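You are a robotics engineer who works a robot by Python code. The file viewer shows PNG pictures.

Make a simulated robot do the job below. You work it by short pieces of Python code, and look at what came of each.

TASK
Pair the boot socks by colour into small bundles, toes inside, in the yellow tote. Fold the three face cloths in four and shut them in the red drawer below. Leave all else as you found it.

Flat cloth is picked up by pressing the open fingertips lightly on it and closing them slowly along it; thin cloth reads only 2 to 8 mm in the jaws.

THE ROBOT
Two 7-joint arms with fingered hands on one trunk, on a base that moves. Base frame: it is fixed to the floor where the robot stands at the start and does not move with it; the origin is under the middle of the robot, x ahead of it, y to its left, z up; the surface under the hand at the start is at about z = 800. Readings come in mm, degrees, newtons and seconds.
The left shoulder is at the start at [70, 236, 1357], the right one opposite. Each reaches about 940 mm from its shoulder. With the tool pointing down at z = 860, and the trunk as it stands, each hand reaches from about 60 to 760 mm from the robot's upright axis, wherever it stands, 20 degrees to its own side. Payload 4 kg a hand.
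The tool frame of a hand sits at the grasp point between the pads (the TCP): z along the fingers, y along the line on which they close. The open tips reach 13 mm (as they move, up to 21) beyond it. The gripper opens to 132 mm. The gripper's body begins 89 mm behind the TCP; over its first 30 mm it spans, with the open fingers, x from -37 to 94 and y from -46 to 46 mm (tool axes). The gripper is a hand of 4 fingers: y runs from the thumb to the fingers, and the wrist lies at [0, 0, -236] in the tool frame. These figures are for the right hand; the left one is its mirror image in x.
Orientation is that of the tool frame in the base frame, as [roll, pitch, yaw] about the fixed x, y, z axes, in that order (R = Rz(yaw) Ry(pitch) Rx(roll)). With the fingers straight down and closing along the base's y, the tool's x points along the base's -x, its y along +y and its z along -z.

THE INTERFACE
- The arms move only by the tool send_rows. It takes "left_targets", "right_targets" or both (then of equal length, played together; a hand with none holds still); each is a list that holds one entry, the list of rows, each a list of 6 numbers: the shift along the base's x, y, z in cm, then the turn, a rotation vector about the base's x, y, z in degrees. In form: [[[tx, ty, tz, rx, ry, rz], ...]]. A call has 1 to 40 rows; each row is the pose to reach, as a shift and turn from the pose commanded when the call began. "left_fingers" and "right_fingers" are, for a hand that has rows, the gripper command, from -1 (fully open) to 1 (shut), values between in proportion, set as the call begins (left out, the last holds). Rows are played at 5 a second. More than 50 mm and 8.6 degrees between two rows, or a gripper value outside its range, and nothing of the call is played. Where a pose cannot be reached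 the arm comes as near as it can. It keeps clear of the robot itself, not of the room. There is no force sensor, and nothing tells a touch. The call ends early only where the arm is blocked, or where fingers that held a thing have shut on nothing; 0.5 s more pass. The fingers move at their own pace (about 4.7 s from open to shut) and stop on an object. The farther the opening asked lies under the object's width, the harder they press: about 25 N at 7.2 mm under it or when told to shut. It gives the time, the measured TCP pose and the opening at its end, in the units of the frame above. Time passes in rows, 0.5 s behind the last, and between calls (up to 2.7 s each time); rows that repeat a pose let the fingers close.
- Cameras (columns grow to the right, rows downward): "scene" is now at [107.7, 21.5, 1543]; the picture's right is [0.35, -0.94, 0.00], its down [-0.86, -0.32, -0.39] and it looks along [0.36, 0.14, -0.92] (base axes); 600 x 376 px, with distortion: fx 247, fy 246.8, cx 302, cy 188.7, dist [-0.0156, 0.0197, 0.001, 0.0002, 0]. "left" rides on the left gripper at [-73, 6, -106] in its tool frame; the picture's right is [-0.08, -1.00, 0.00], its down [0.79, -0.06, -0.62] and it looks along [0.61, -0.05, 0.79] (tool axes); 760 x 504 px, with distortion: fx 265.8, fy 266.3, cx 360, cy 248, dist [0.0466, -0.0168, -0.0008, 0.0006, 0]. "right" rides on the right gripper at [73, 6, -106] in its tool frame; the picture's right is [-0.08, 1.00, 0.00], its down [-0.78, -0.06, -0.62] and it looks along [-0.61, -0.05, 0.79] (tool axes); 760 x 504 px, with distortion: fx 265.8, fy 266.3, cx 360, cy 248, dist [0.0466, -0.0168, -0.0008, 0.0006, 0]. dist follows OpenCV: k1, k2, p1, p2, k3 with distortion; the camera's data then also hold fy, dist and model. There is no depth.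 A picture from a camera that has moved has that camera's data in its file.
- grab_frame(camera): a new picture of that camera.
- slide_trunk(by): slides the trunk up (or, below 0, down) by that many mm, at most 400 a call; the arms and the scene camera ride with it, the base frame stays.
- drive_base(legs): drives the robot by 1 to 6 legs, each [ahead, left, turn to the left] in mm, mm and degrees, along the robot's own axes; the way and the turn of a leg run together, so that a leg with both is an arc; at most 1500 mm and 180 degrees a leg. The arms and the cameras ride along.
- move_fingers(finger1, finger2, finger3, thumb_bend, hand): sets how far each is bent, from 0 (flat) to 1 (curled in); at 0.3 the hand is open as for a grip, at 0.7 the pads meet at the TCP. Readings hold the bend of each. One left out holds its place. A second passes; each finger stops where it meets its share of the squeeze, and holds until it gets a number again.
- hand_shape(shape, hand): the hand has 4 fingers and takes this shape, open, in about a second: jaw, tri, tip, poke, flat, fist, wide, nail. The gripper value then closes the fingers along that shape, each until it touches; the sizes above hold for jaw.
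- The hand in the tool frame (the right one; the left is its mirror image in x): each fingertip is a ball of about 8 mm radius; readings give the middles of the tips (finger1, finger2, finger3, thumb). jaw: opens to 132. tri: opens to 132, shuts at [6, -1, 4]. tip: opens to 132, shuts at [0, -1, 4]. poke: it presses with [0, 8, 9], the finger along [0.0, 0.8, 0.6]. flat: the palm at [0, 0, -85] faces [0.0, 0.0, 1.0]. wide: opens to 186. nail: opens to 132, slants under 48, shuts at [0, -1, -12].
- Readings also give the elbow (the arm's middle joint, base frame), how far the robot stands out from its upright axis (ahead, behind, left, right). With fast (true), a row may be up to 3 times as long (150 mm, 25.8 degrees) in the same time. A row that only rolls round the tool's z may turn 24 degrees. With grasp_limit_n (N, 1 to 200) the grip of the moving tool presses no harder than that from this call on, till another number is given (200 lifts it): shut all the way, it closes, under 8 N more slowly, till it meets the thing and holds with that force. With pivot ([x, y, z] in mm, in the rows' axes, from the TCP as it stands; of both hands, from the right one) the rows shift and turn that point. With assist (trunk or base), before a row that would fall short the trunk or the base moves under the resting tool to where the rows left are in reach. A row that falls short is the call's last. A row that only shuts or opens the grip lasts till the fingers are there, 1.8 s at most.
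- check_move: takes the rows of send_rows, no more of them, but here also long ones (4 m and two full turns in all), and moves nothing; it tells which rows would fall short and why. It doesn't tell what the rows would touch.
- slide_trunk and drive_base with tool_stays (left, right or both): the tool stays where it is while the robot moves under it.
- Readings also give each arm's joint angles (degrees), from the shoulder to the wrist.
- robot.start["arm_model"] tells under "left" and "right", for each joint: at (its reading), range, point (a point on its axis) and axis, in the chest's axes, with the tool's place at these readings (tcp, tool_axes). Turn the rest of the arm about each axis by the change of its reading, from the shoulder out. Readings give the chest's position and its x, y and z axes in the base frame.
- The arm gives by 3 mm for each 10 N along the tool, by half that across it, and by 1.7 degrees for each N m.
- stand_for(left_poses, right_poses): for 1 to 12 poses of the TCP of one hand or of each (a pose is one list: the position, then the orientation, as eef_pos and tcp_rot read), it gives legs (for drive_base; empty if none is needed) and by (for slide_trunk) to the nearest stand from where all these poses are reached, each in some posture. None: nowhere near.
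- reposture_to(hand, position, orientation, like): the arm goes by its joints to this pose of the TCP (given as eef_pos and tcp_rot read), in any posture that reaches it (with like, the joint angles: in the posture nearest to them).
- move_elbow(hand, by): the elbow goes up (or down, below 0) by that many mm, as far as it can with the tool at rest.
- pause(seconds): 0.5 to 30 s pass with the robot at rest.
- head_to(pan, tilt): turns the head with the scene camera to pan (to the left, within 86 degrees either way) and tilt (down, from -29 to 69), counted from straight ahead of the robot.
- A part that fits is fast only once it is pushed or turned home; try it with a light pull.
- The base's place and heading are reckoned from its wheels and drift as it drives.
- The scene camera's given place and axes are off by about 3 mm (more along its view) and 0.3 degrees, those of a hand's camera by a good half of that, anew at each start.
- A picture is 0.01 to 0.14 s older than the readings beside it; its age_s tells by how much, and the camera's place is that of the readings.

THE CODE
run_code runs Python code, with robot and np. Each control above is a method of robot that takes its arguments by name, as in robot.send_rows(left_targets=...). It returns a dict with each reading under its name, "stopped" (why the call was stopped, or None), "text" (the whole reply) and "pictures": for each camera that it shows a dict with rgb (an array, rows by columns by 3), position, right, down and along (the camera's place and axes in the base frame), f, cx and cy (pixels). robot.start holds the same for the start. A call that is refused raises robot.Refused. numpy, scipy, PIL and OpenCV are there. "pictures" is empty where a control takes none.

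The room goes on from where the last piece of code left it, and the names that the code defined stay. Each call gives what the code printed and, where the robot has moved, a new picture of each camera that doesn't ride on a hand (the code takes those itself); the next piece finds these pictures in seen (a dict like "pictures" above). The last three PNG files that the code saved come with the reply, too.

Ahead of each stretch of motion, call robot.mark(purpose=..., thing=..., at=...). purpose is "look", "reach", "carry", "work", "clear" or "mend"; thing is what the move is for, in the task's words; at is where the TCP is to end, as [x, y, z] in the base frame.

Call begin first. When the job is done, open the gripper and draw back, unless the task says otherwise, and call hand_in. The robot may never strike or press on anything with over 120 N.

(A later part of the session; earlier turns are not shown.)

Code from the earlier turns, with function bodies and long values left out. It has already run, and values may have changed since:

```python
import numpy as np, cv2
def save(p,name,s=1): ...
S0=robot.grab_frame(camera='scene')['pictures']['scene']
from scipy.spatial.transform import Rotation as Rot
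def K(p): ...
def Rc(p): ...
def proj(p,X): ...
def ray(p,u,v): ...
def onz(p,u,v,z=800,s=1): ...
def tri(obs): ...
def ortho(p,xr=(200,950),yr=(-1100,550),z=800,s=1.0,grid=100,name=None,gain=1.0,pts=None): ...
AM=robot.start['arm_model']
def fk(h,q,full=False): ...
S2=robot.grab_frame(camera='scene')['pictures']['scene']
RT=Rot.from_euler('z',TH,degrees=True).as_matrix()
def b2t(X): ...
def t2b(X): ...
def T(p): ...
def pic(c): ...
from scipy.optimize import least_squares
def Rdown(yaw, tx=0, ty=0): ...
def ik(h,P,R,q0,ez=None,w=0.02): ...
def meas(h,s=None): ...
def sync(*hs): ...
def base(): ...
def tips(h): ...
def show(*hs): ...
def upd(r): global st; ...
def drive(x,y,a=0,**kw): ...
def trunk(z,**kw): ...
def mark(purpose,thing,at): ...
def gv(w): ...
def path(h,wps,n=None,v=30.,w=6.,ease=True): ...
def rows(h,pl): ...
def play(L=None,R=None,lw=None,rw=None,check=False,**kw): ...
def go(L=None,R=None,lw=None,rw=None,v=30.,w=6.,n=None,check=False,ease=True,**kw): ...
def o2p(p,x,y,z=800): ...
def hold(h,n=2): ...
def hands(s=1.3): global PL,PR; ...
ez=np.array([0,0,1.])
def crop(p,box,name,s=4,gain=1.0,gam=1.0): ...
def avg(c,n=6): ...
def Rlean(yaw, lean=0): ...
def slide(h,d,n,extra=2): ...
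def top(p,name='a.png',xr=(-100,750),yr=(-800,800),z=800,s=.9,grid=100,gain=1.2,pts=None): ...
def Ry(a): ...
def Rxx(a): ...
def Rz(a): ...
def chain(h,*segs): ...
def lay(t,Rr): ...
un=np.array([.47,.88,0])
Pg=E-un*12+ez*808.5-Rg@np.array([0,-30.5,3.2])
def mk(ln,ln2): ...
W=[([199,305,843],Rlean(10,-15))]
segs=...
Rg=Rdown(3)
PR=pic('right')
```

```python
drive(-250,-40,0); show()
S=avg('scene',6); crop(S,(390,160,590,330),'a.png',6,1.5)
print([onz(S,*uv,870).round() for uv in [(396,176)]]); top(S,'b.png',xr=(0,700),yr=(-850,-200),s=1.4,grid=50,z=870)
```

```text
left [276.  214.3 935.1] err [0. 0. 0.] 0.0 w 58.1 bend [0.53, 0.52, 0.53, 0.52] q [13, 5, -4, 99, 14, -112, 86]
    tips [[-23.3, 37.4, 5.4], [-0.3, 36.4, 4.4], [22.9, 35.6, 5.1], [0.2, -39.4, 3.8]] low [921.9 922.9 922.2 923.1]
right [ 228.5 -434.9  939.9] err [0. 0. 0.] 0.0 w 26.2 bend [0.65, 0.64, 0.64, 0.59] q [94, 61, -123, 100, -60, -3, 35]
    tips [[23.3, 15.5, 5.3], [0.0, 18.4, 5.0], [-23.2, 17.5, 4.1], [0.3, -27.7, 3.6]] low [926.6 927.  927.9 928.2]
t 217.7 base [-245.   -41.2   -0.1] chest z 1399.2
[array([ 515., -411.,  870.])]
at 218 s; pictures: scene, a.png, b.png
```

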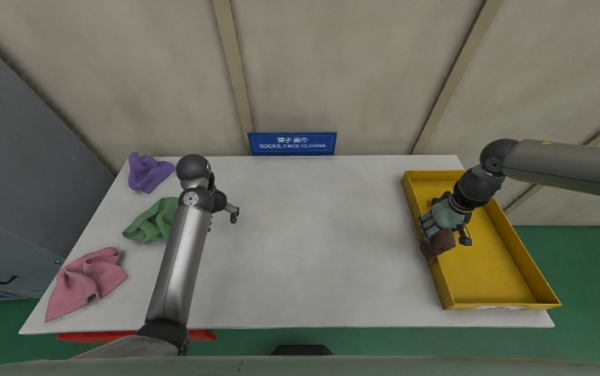

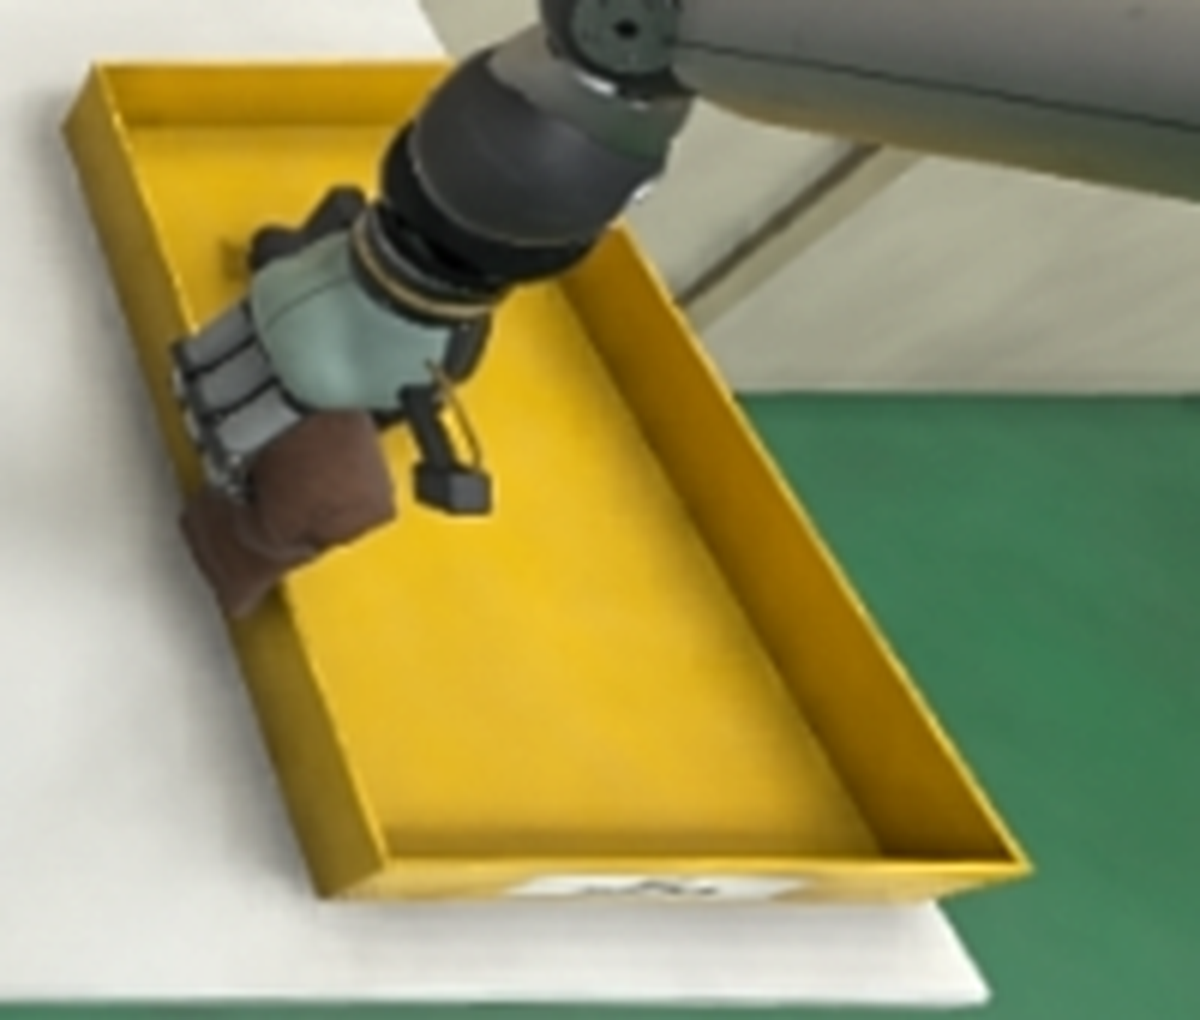

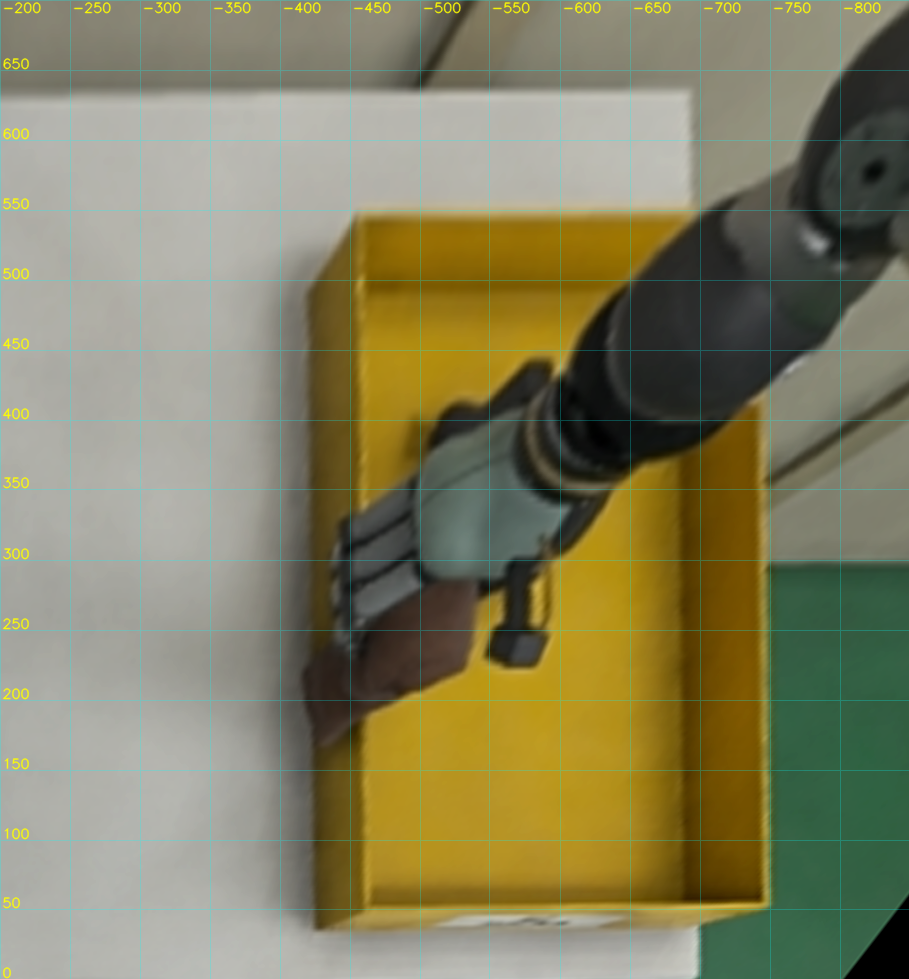

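```python
W=[[220,-455,965],[200,-540,960],[192,-560,905],[190,-580,862],[190,-612,832],[190,-618,821]]
if go(None,W,v=22,check=True):
    go(None,W,v=22); show('right')
    mark('clear','brown bundle',[195,-590,940])
    play(None,hold('right',2),rw=122)
    go(None,[[190,-618,900],[195,-585,945]],v=28)
    show('right'); PR=avg('right',3); crop(PR,(100,0,700,450),'b.png',2,1.7)
    S=avg('scene',4); crop(S,(390,160,590,330),'a.png',6,1.5)
```

```text
every row is in reach
NOTE ["right joints allow a turn about the tool's z of: [180.0, -190.0]"]
right [ 189.7 -616.7  822.8] err [-0.3  1.3  1.8] 0.1 w 26.6 bend [0.65, 0.64, 0.64, 0.59] q [74, 65, -122, 69, -43, 8, 8]
    tips [[23.3, 15.5, 5.3], [0.0, 18.4, 5.0], [-23.2, 17.5, 4.1], [0.3, -27.7, 3.6]] low [809.5 809.9 810.8 811.1]
t 222.0 base [-245.1  -41.2   -0.1] chest z 1398.9
NOTE ["right joints allow a turn about the tool's z of: [180.0, -190.0]"]
NOTE ["right joints allow a turn about the tool's z of: [160.0, -180.0]"]
right [ 194.7 -583.9  945.4] err [-0.3  1.1  0.4] 0.3 w 122.1 bend [0.33, 0.33, 0.33, 0.33] q [89, 76, -115, 88, -64, 0, 10]
    tips [[23.5, 69.1, 6.1], [-0.1, 69.0, 4.2], [-22.9, 69.1, 5.4], [0.1, -70.3, 4.0]] low [931.2 933.2 932.1 933.4]
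t 225.7 base [-245.1  -41.2   -0.1] chest z 1398.8
at 226 s; pictures: scene, b.png, a.png
```

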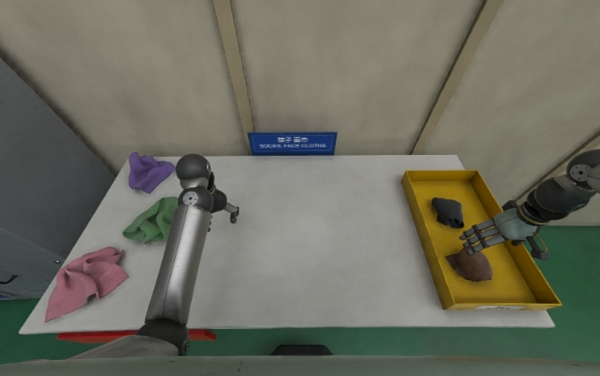

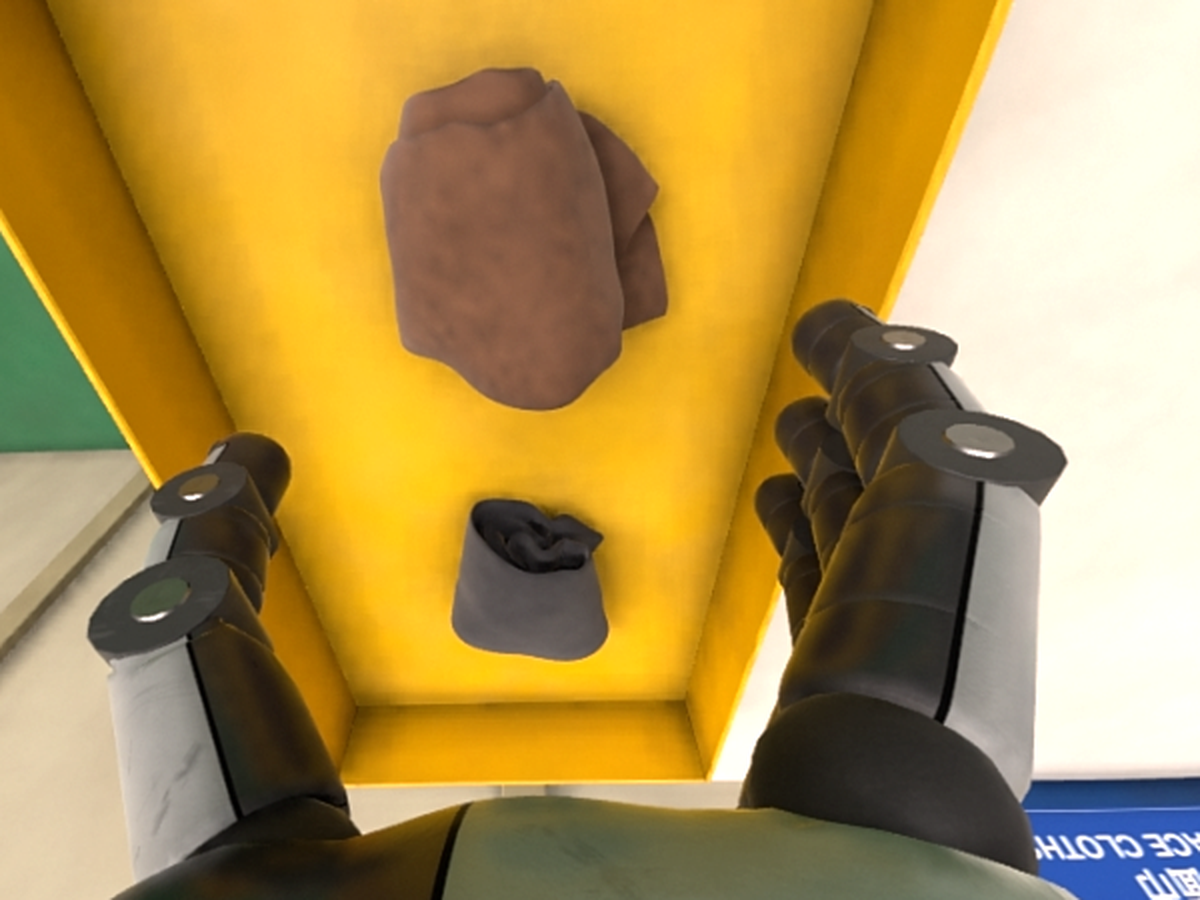

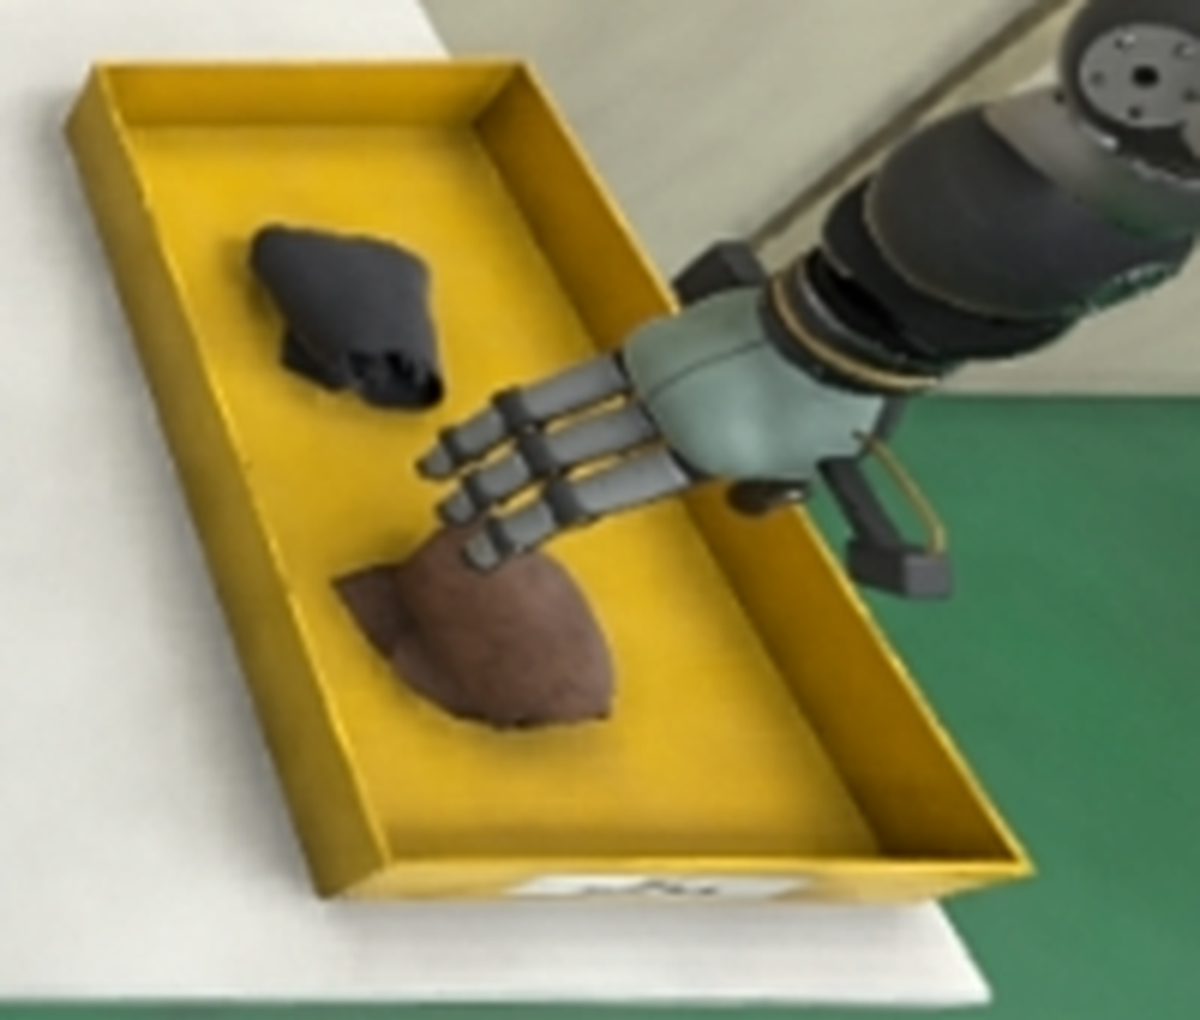

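```python
top(PR,'a.png',xr=(80,480),yr=(-760,-440),s=2.4,grid=50,gain=1.5,z=825)
T2=T(S2)
print('locker floor corner',onz(T2,436,686,0,2.5),onz(T2,215,693,0,2.5))
print(tri([(T2,336,592,2.5),(T(S0),455,285,2.5)]))
top(S,'b.png',xr=(-50,750),yr=(300,850),s=1.3,grid=50,gain=1.3,z=810)
```

```text
locker floor corner [295.6 960.3   0. ] [ 306.4 1588.8    0. ]
(array([124.9, 903.8, 757.6]), [83.3, 83.3])
at 226 s; pictures: a.png, b.png
```

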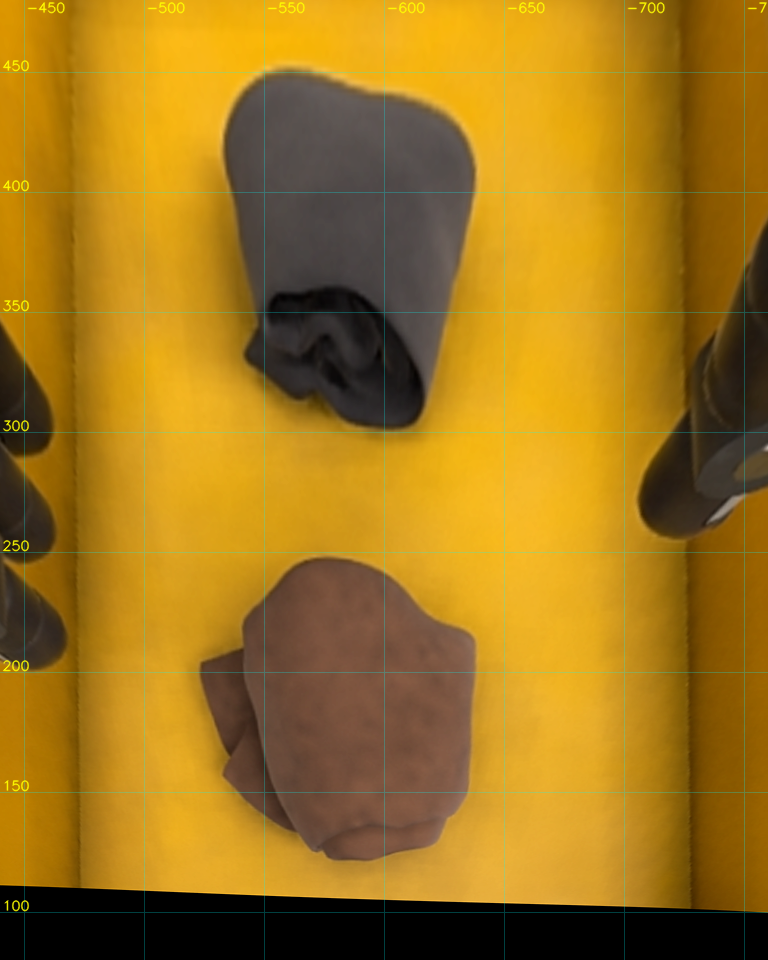

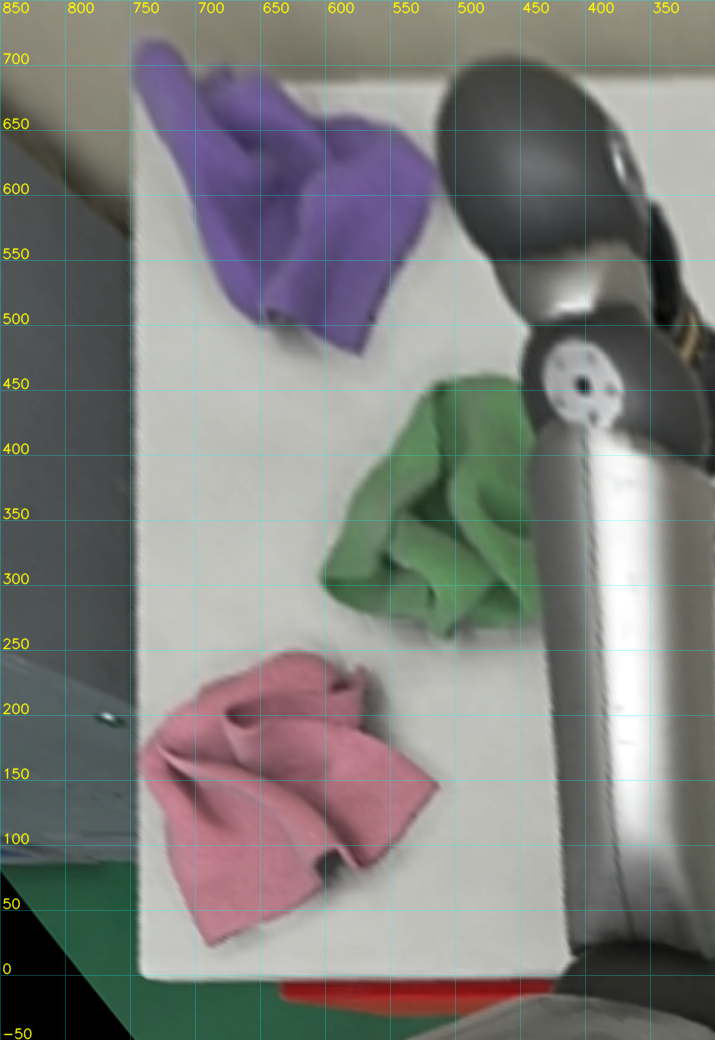

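```python
def ikm(h,P,R,q0,ws=0.6):
    lo,hi=np.array(AM[h]['range']).T
    def f(q):
        p,r=fk(h,q)
        m=np.minimum(q-lo,hi-q)
        return list(p-P)+list(200*Rot.from_matrix(r@R.T).as_rotvec())+list(0.05*np.maximum(0,25-m))+list(0.004*(q-q0))
    s=least_squares(f,np.clip(q0,lo+.5,hi-.5),bounds=(lo,hi))
    return s.x,np.linalg.norm(s.fun[:6]),fk(h,s.x,True)[2][3]
qu=np.array([80,25,-112,90,-62,-8,-15.])
for zc in (1456,):
  for z in (815,1000,1150):
    for x in (300,400,500,600,660):
        q,e,el=ikm('right',np.array([x,-125,z-zc]),Rdown(90),qu)
        print(zc,z,x,q.round(),round(e,1),el.round())
```

```text
1456 815 300 [  61.   26. -122.  102.  -49.  -34.  -19.] 0.0 [ 343. -365. -171.]
1456 815 400 [  67.   22. -122.   88.  -48.  -20.  -25.] 0.0 [ 366. -341. -146.]
1456 815 500 [  69.   15. -122.   67.  -49.   -6.  -34.] 0.0 [ 381. -298. -139.]
1456 815 600 [  64.   -3. -126.   24.  -51.   16.  -49.] 0.0 [ 369. -192. -169.]
1456 815 660 [  62.   -8. -147.   14.  -36.   33.  -34.] 23.2 [ 359. -172. -180.]
1456 1000 300 [  90.   25. -125.  131.  -62.  -22.   11.] 0.0 [ 393. -360.  -15.]
1456 1000 400 [  93.   26. -123.  116.  -60.  -11.   -4.] 0.0 [ 390. -368.    1.]
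1456 1000 500 [  93.   23. -122.   96.  -59.   -0.  -17.] 0.0 [ 399. -345.    2.]
1456 1000 600 [  91.   14. -122.   70.  -60.   12.  -31.] 0.0 [ 411. -294.  -11.]
1456 1000 660 [  87.    4. -124.   45.  -62.   21.  -43.] 0.0 [ 414. -235.  -36.]
1456 1150 300 [ 97.  32. -96. 144. -84.   3.  22.] 4.0 [ 376. -394.   36.]
1456 1150 400 [ 119.   28. -123.  128.  -60.    9.    5.] 0.0 [ 356. -374.  139.]
1456 1150 500 [ 116.   24. -124.  107.  -61.   16.  -10.] 0.0 [ 371. -352.  126.]
1456 1150 600 [ 111.   15. -126.   81.  -63.   24.  -25.] 0.0 [ 393. -305.  104.]
1456 1150 660 [ 106.    7. -128.   60.  -66.   32.  -36.] 0.0 [ 406. -257.   79.]
at 226 s; pictures: none, as the robot has not moved
```

```python
def pose_b(P,R): return [float(v) for v in t2b(P)],[float(v) for v in Rot.from_matrix(RT@R).as_euler('xyz',degrees=True)]
b=base()
mark('reach','pink face cloth, two corners',[60,680,830])
PLt=np.array([b[0]+420,b[1]+110,955.])
q,e,el=ikm('left',PLt-np.array([b[0],b[1],1400]),Rdown(100),qu); print(q,e)
p_,o_=pose_b(PLt,Rdown(100))
upd(robot.reposture_to(hand='left',position=p_,orientation=o_,like=[float(v) for v in q])); sync(); show('left')
R=[([b[0]+480,b[1]-130,955],Rdown(110))]
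if go(None,R,v=36,w=7,check=True):
    go(None,R,v=36,w=7,rw=50); show('right')
```

```text
[  95.    23.9 -122.6  112.6  -59.8   -6.9    5.4] 0.0006236223738381501
left [174.7  69.4 954.9] err [0. 0. 0.] 0.0 w 58.1 bend [0.53, 0.52, 0.53, 0.52] q [93, 25, -120, 113, -62, -8, 5]
    tips [[-23.3, 37.4, 5.4], [-0.3, 36.4, 4.4], [22.9, 37.0, 5.4], [0.2, -39.4, 3.8]] low [941.6 942.6 941.6 943. ]
t 230.5 base [-245.1  -41.2   -0.1] chest z 1402.2
every row is in reach
NOTE ["right joints allow a turn about the tool's z of: [210.0, -150.0]"]
right [ 235.6 -171.   955.5] err [0.7 0.2 0.5] 0.4 w 49.3 bend [0.55, 0.55, 0.55, 0.55] q [92, 27, -117, 103, -64, -4, -35]
    tips [[22.1, 33.6, 5.0], [-0.4, 33.3, 4.8], [-23.5, 32.6, 5.2], [-0.2, -33.4, 4.8]] low [942.5 942.6 942.2 942.8]
t 235.5 base [-245.1  -41.2   -0.1] chest z 1400.1
at 236 s; pictures: scene
```

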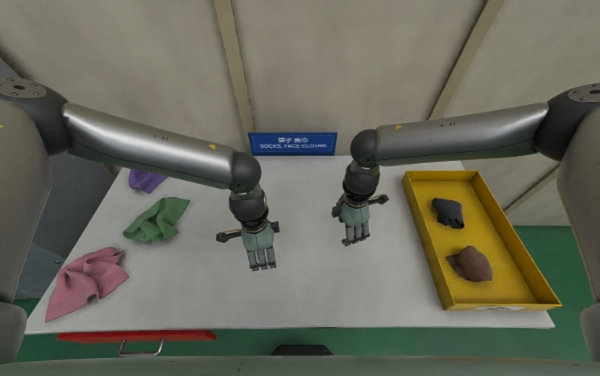

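```python
drive(-345,595,0); show()
S=avg('scene',4);PL=avg('left',3);PR=avg('right',3)
top(S,'a.png',xr=(-80,520),yr=(300,850),s=1.7,grid=50,gain=1.4,z=805)
save(PL,'left.png',1.6);save(PR,'right.png',1.6)
```

```text
left [ 74.1 731.6 955.2] err [0. 0. 0.] 0.0 w 58.1 bend [0.53, 0.52, 0.53, 0.52] q [93, 25, -120, 113, -62, -8, 5]
    tips [[-23.3, 37.4, 5.4], [-0.3, 36.4, 4.4], [22.9, 37.0, 5.4], [0.2, -39.4, 3.8]] low [941.8 942.9 941.9 943.3]
right [136.5 491.3 955.7] err [0. 0. 0.] 0.0 w 49.3 bend [0.55, 0.55, 0.55, 0.55] q [92, 27, -117, 103, -64, -4, -35]
    tips [[22.1, 33.6, 5.0], [-0.4, 33.3, 4.8], [-23.5, 32.6, 5.2], [-0.2, -33.4, 4.8]] low [942.7 942.8 942.4 943. ]
t 239.7 base [-344.1  619.1    0.7] chest z 1400.0
at 240 s; pictures: scene, a.png, left.png, right.png
```

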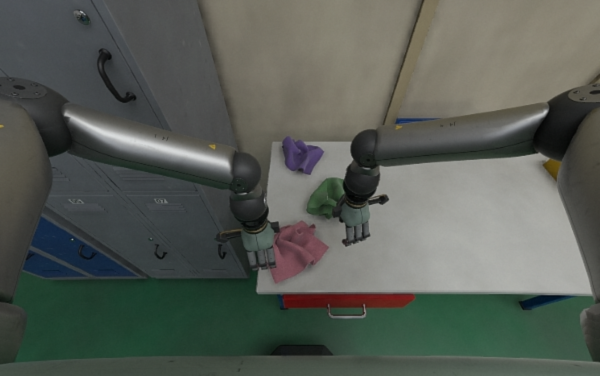

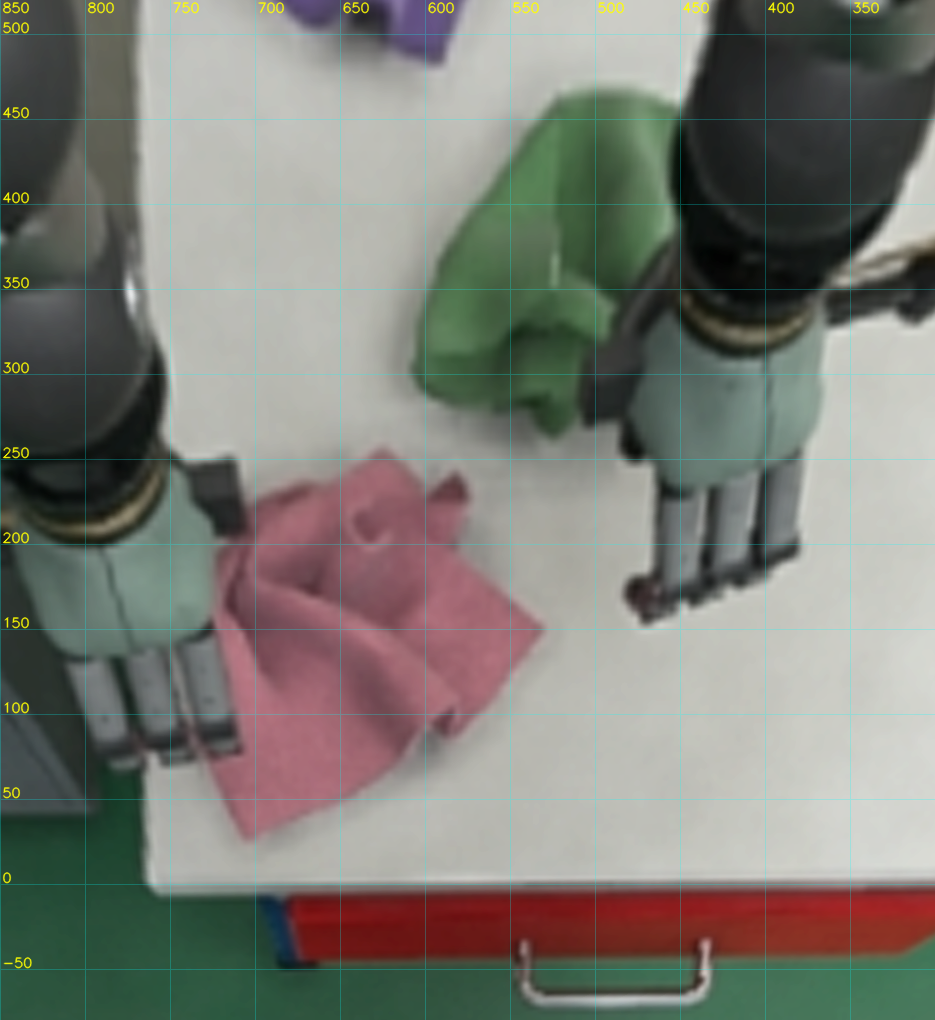

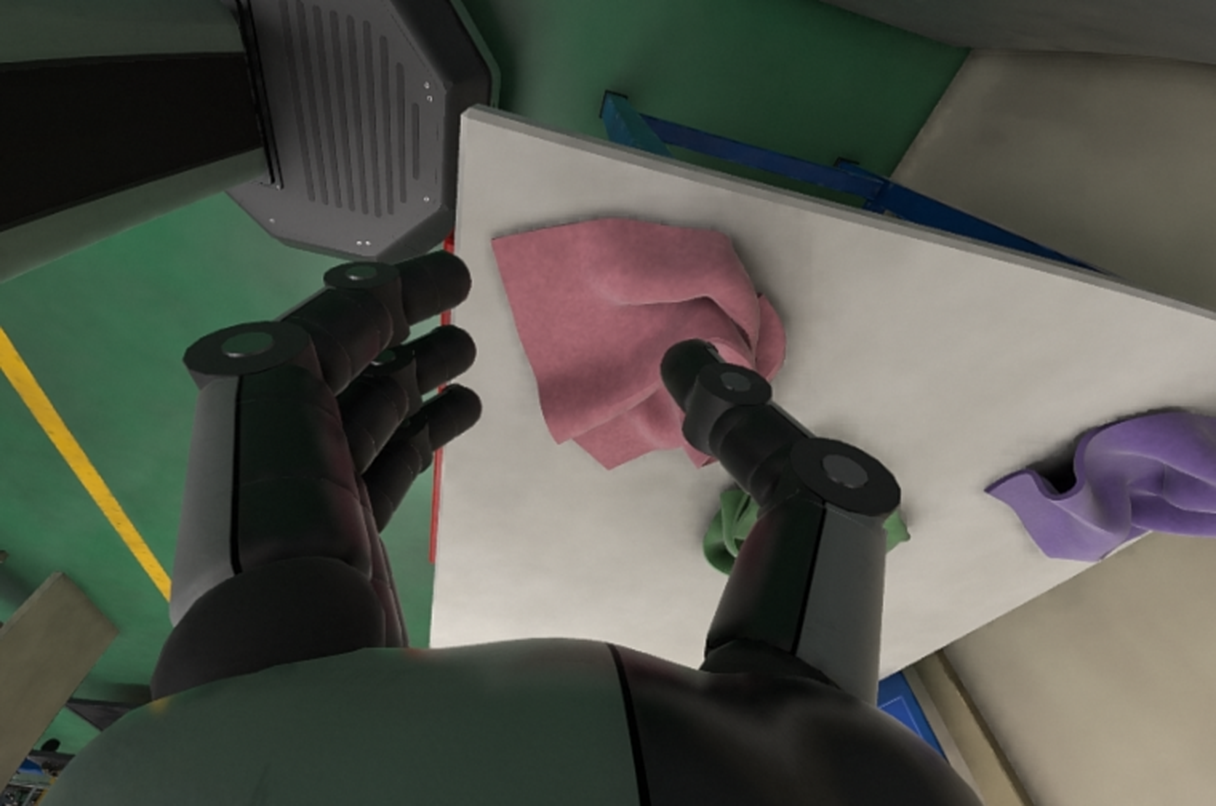

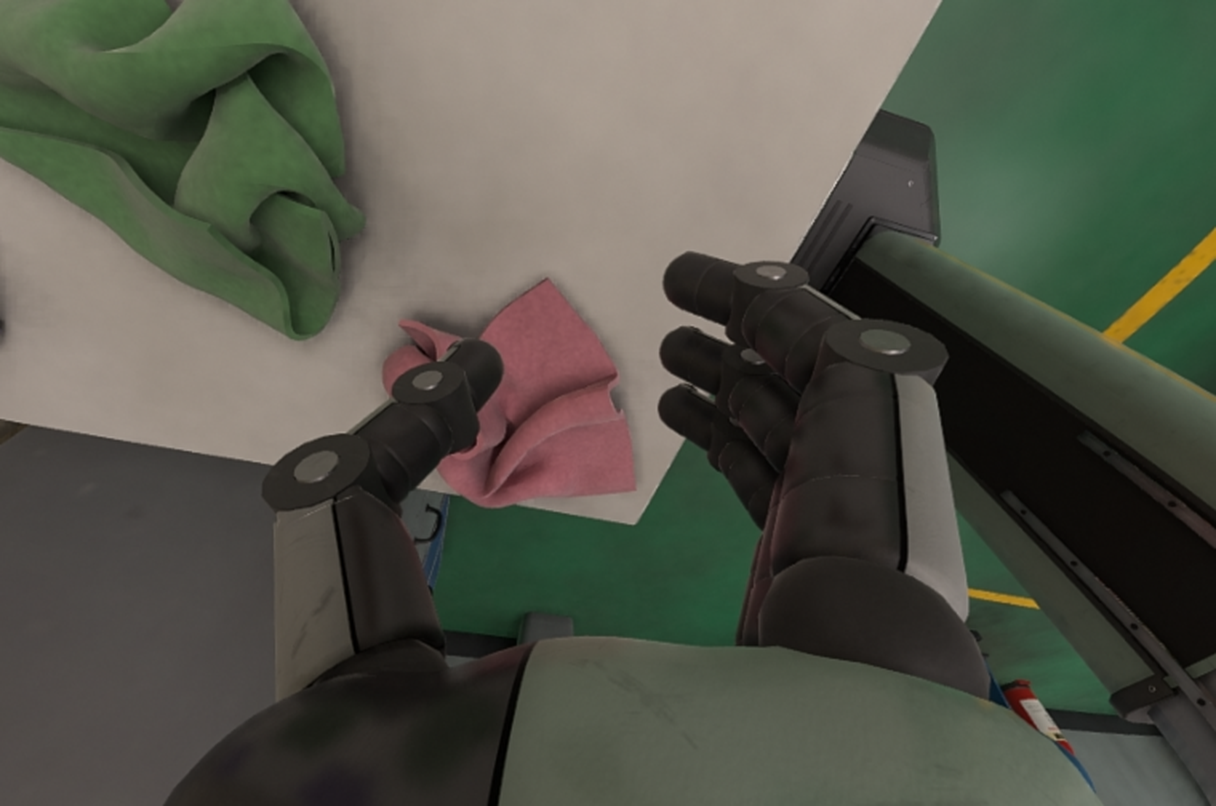

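```python
def yaw_of(d): return float(np.degrees(np.arctan2(-d[0],d[1])))
def corner_pose(C,e,nin,w=40,along=24,out=7,z=835):
    e=np.array(list(e)+[0.]);e/=np.linalg.norm(e); nin=np.array(list(nin)+[0.]);nin/=np.linalg.norm(nin)
    half=w/2+8
    P=np.array([C[0],C[1],z])+e*along+nin*(half-out)
    return P,Rdown(yaw_of(-nin)),nin
PA,RA,nA=corner_pose((26,703),(.44,-.9),(.9,.44)); PB,RB,nB=corner_pose((150,531),(-.78,.62),(.62,.78))
print(PA,PB)
if go([(PA+ez*30,RA),(PA,RA)],[(PB+ez*30,RB),(PB,RB)],check=True):
    go([(PA+ez*30,RA),(PA,RA)],[(PB+ez*30,RB),(PB,RB)],lw=40,rw=40,v=20); show()
    PL=avg('left',3);PR=avg('right',3)
    top(PL,'a.png',xr=(-30,220),yr=(550,800),s=3.6,grid=50,gain=1.4,z=804,pts=tips('left'));top(PR,'b.png',xr=(40,290),yr=(450,700),s=3.6,grid=50,gain=1.6,z=804,pts=tips('right'));
```

```text
[ 55.4 690.7 835. ] [144.3 562.4 835. ]
every row is in reach
NOTE ["left joints allow a turn about the tool's z of: [200.0, -170.0]", "right joints allow a turn about the tool's z of: [260.0, -110.0]"]
left [ 55.4 690.  834.4] err [-0.  -0.7 -0.6] 0.4 w 39.5 bend [0.58, 0.58, 0.58, 0.58] q [78, 16, -123, 98, -55, -16, 16]
    tips [[-22.4, 28.3, 5.1], [-0.5, 28.7, 4.9], [22.7, 27.5, 6.2], [0.6, -30.3, 4.1]] low [821.5 821.7 820.3 822.1]
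right [144.6 561.9 834.6] err [ 0.3 -0.5 -0.4] 0.3 w 40.9 bend [0.58, 0.58, 0.58, 0.57] q [80, 10, -125, 81, -52, -4, -68]
    tips [[23.2, 28.1, 5.3], [0.3, 27.7, 5.1], [-22.9, 28.4, 5.0], [-0.6, -29.0, 3.2]] low [821.1 821.5 821.7 823.5]
t 242.1 base [-344.1  619.2    0.7] chest z 1399.8
at 242 s; pictures: scene, a.png, b.png
```

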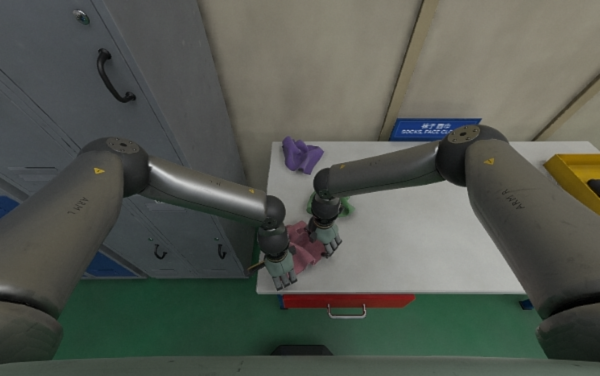

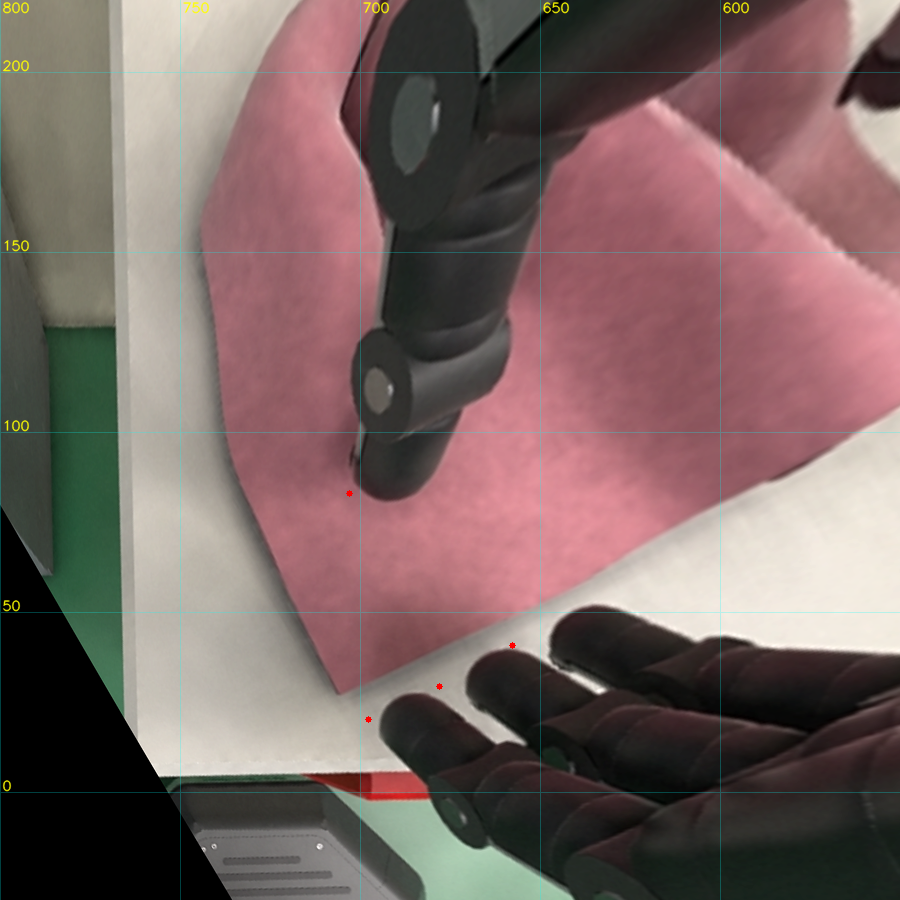

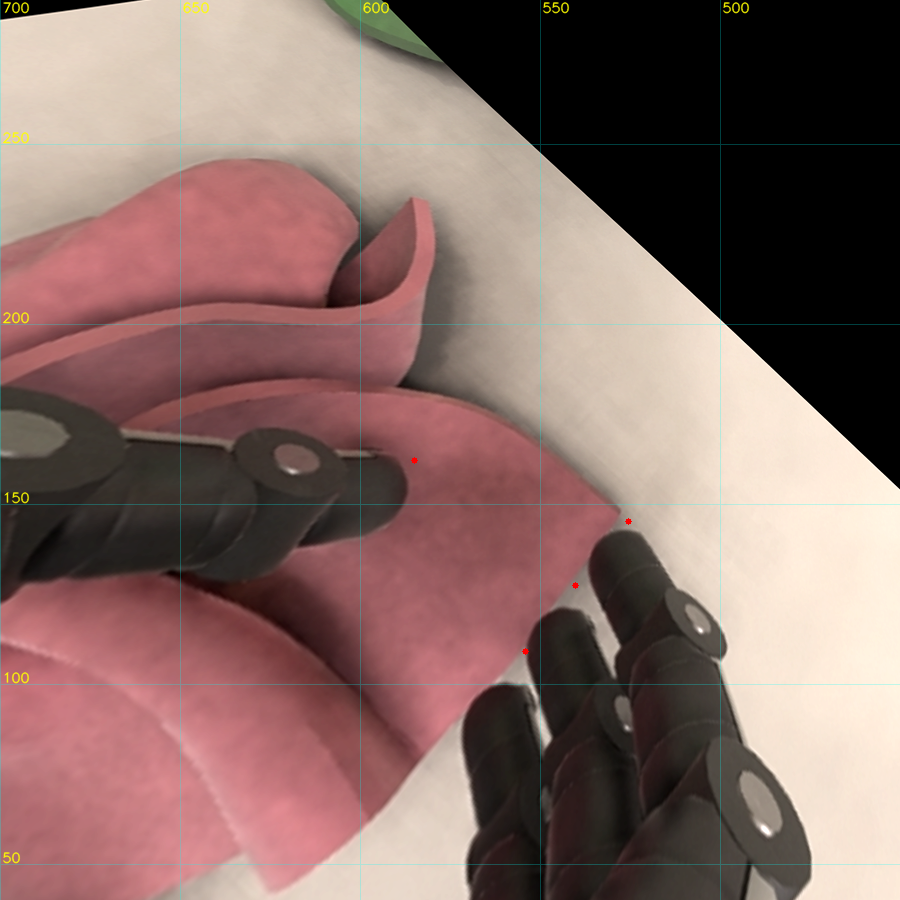

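```python
sync()
go([[55,690,812.5]],[[142,560,812]],v=9); show()
PL=pic('left');PR=pic('right')
play(slide('left',nA*14,7,2),slide('right',nB*14,7,2),lw=0,rw=0,grasp_limit_n=12); show()
PL=avg('left',2);PR=avg('right',2)
crop(PL,(200,60,620,380),'a.png',2.6,1.5);crop(PR,(140,60,560,380),'b.png',2.6,1.6)
```

```text
NOTE ["left joints allow a turn about the tool's z of: [200.0, -180.0]", "right joints allow a turn about the tool's z of: [280.0, -110.0]"]
left [ 55.8 690.5 817.5] err [0.8 0.5 5. ] 0.8 w 40.9 bend [0.58, 0.58, 0.58, 0.58] q [76, 15, -124, 95, -54, -18, 15]
    tips [[-22.4, 28.3, 5.1], [-0.5, 28.7, 4.9], [22.7, 27.5, 6.2], [0.2, -29.3, 2.8]] low [804.2 804.3 803.1 807. ]
right [142.4 560.3 814.5] err [0.4 0.3 2.5] 0.4 w 40.9 bend [0.58, 0.58, 0.58, 0.57] q [76, 10, -123, 78, -52, -6, -71]
    tips [[23.2, 28.1, 5.3], [0.3, 27.7, 5.1], [-22.9, 28.4, 5.0], [-0.6, -29.0, 3.2]] low [801.  801.2 801.3 803.5]
t 243.4 base [-344.1  619.2    0.7] chest z 1400.1
NOTE ["left joints allow a turn about the tool's z of: [190.0, -180.0]", "right joints allow a turn about the tool's z of: [360.0, -110.0]"]
left [ 69.3 696.3 816.3] err [1.7 0.2 3.8] 0.8 w 5.6 bend [0.74, 0.71, 0.74, 0.65] q [76, 15, -124, 93, -53, -16, 13]
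    tips [[-22.7, -1.2, 2.6], [0.2, 6.0, 4.5], [23.4, -2.9, 2.3], [-0.3, -15.4, 1.8]] low [805.7 803.7 806.  806.6]
right [150.8 571.2 815.2] err [0.1 0.2 3.2] 0.4 w 1.4 bend [0.72, 0.69, 0.7, 0.66] q [76, 8, -123, 75, -52, -5, -72]
    tips [[22.6, 0.8, 5.6], [0.1, 9.3, 7.0], [-24.1, 6.6, 6.1], [0.6, -15.7, 4.3]] low [801.5 800.1 801.1 803. ]
t 245.7 base [-344.1  619.1    0.7] chest z 1399.9
at 246 s; pictures: scene, a.png, b.png
```

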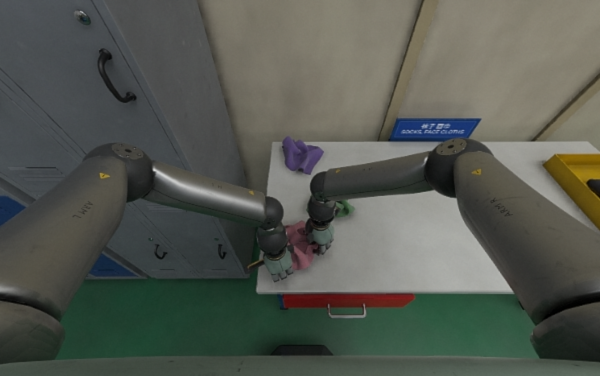

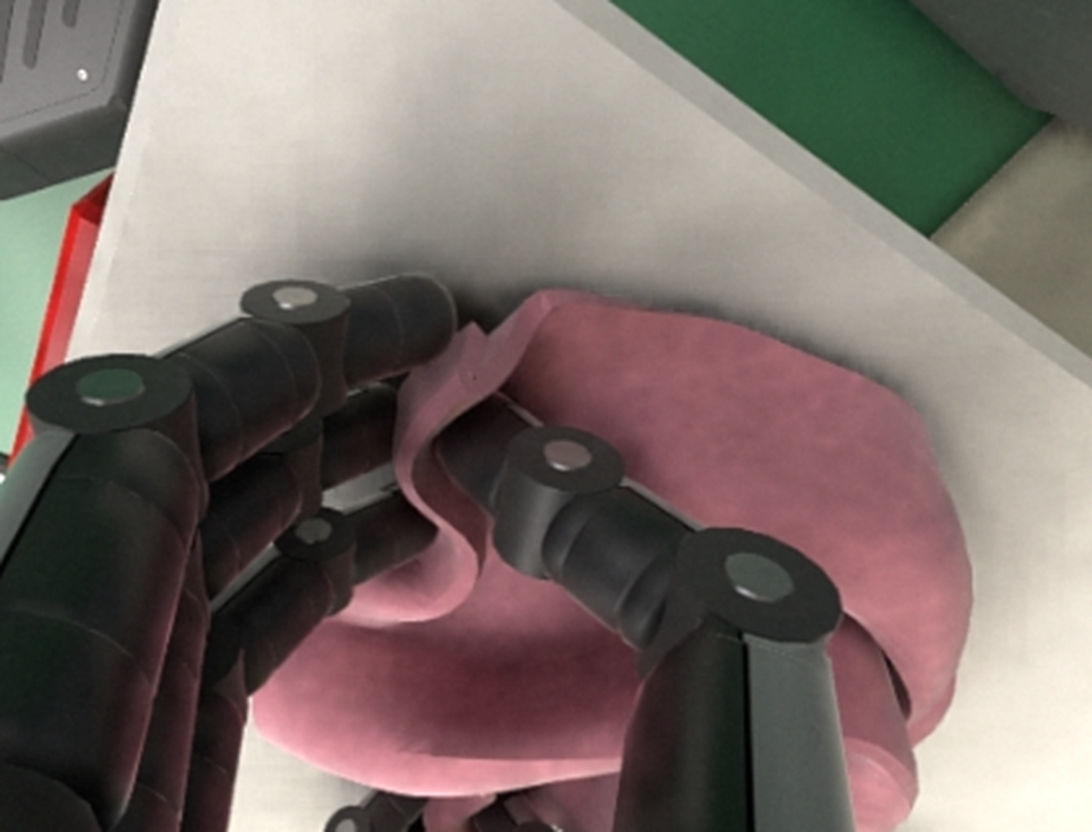

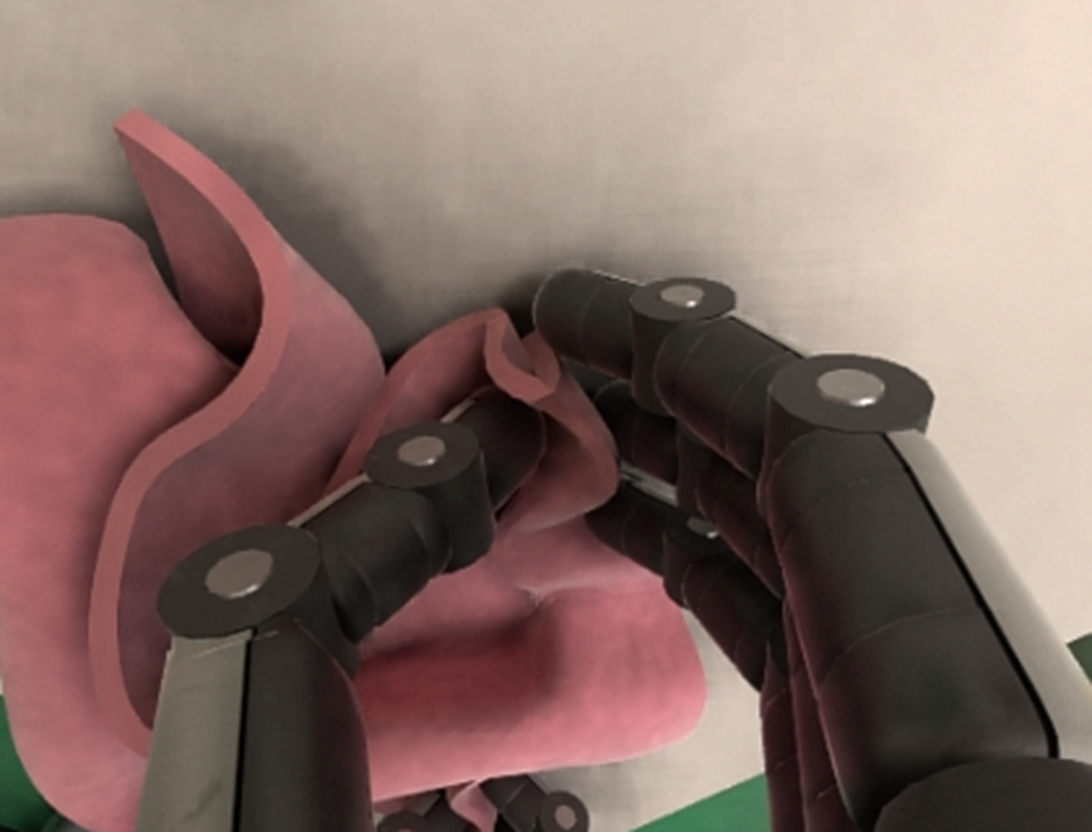

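```python
mark('carry','pink face cloth, lift to hang it out',[130,520,1140])
L=[([75,698,860],Rdown(112)),([105,712,1000],Rdown(98)),([130,720,1140],Rdown(90))]
R=[([148,568,860],Rdown(134)),([138,540,1000],Rdown(105)),([130,520,1140],Rdown(90))]
if go(L,R,v=26,check=True):
    go(L,R,v=26); show()
    S=avg('scene',4);PL=avg('left',2);PR=avg('right',2)
    crop(S,(170,130,430,376),'a.png',4,1.4);save(PL,'left.png',1.5);save(PR,'right.png',1.5)
```

```text
every row is in reach
NOTE ["left joints allow a turn about the tool's z of: [180.0, -180.0]", "right joints allow a turn about the tool's z of: [180.0, -180.0]"]
left [ 129.2  719.8 1140.5] err [-0.8 -0.2  0.5] 0.2 w 0.7 bend [0.75, 0.7, 0.76, 0.66] q [116, 25, -113, 112, -70, 17, -5]
    tips [[-23.4, -4.0, 2.8], [0.3, 6.3, 5.5], [23.0, -6.1, 2.4], [0.5, -13.7, 2.5]] low [1129.7 1127.  1130.2 1130. ]
right [ 130.3  519.8 1140.7] err [ 0.3 -0.2  0.7] 0.4 w 0.0 bend [0.75, 0.69, 0.73, 0.67] q [118, 25, -115, 112, -69, 18, -4]
    tips [[22.9, -4.2, 3.3], [0.3, 8.7, 6.8], [-23.1, 0.1, 3.7], [0.1, -13.1, 2.9]] low [1129.5 1125.9 1128.9 1129.7]
t 250.4 base [-344.1  619.2    0.7] chest z 1400.2
at 251 s; pictures: scene, a.png, left.png, right.png
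```

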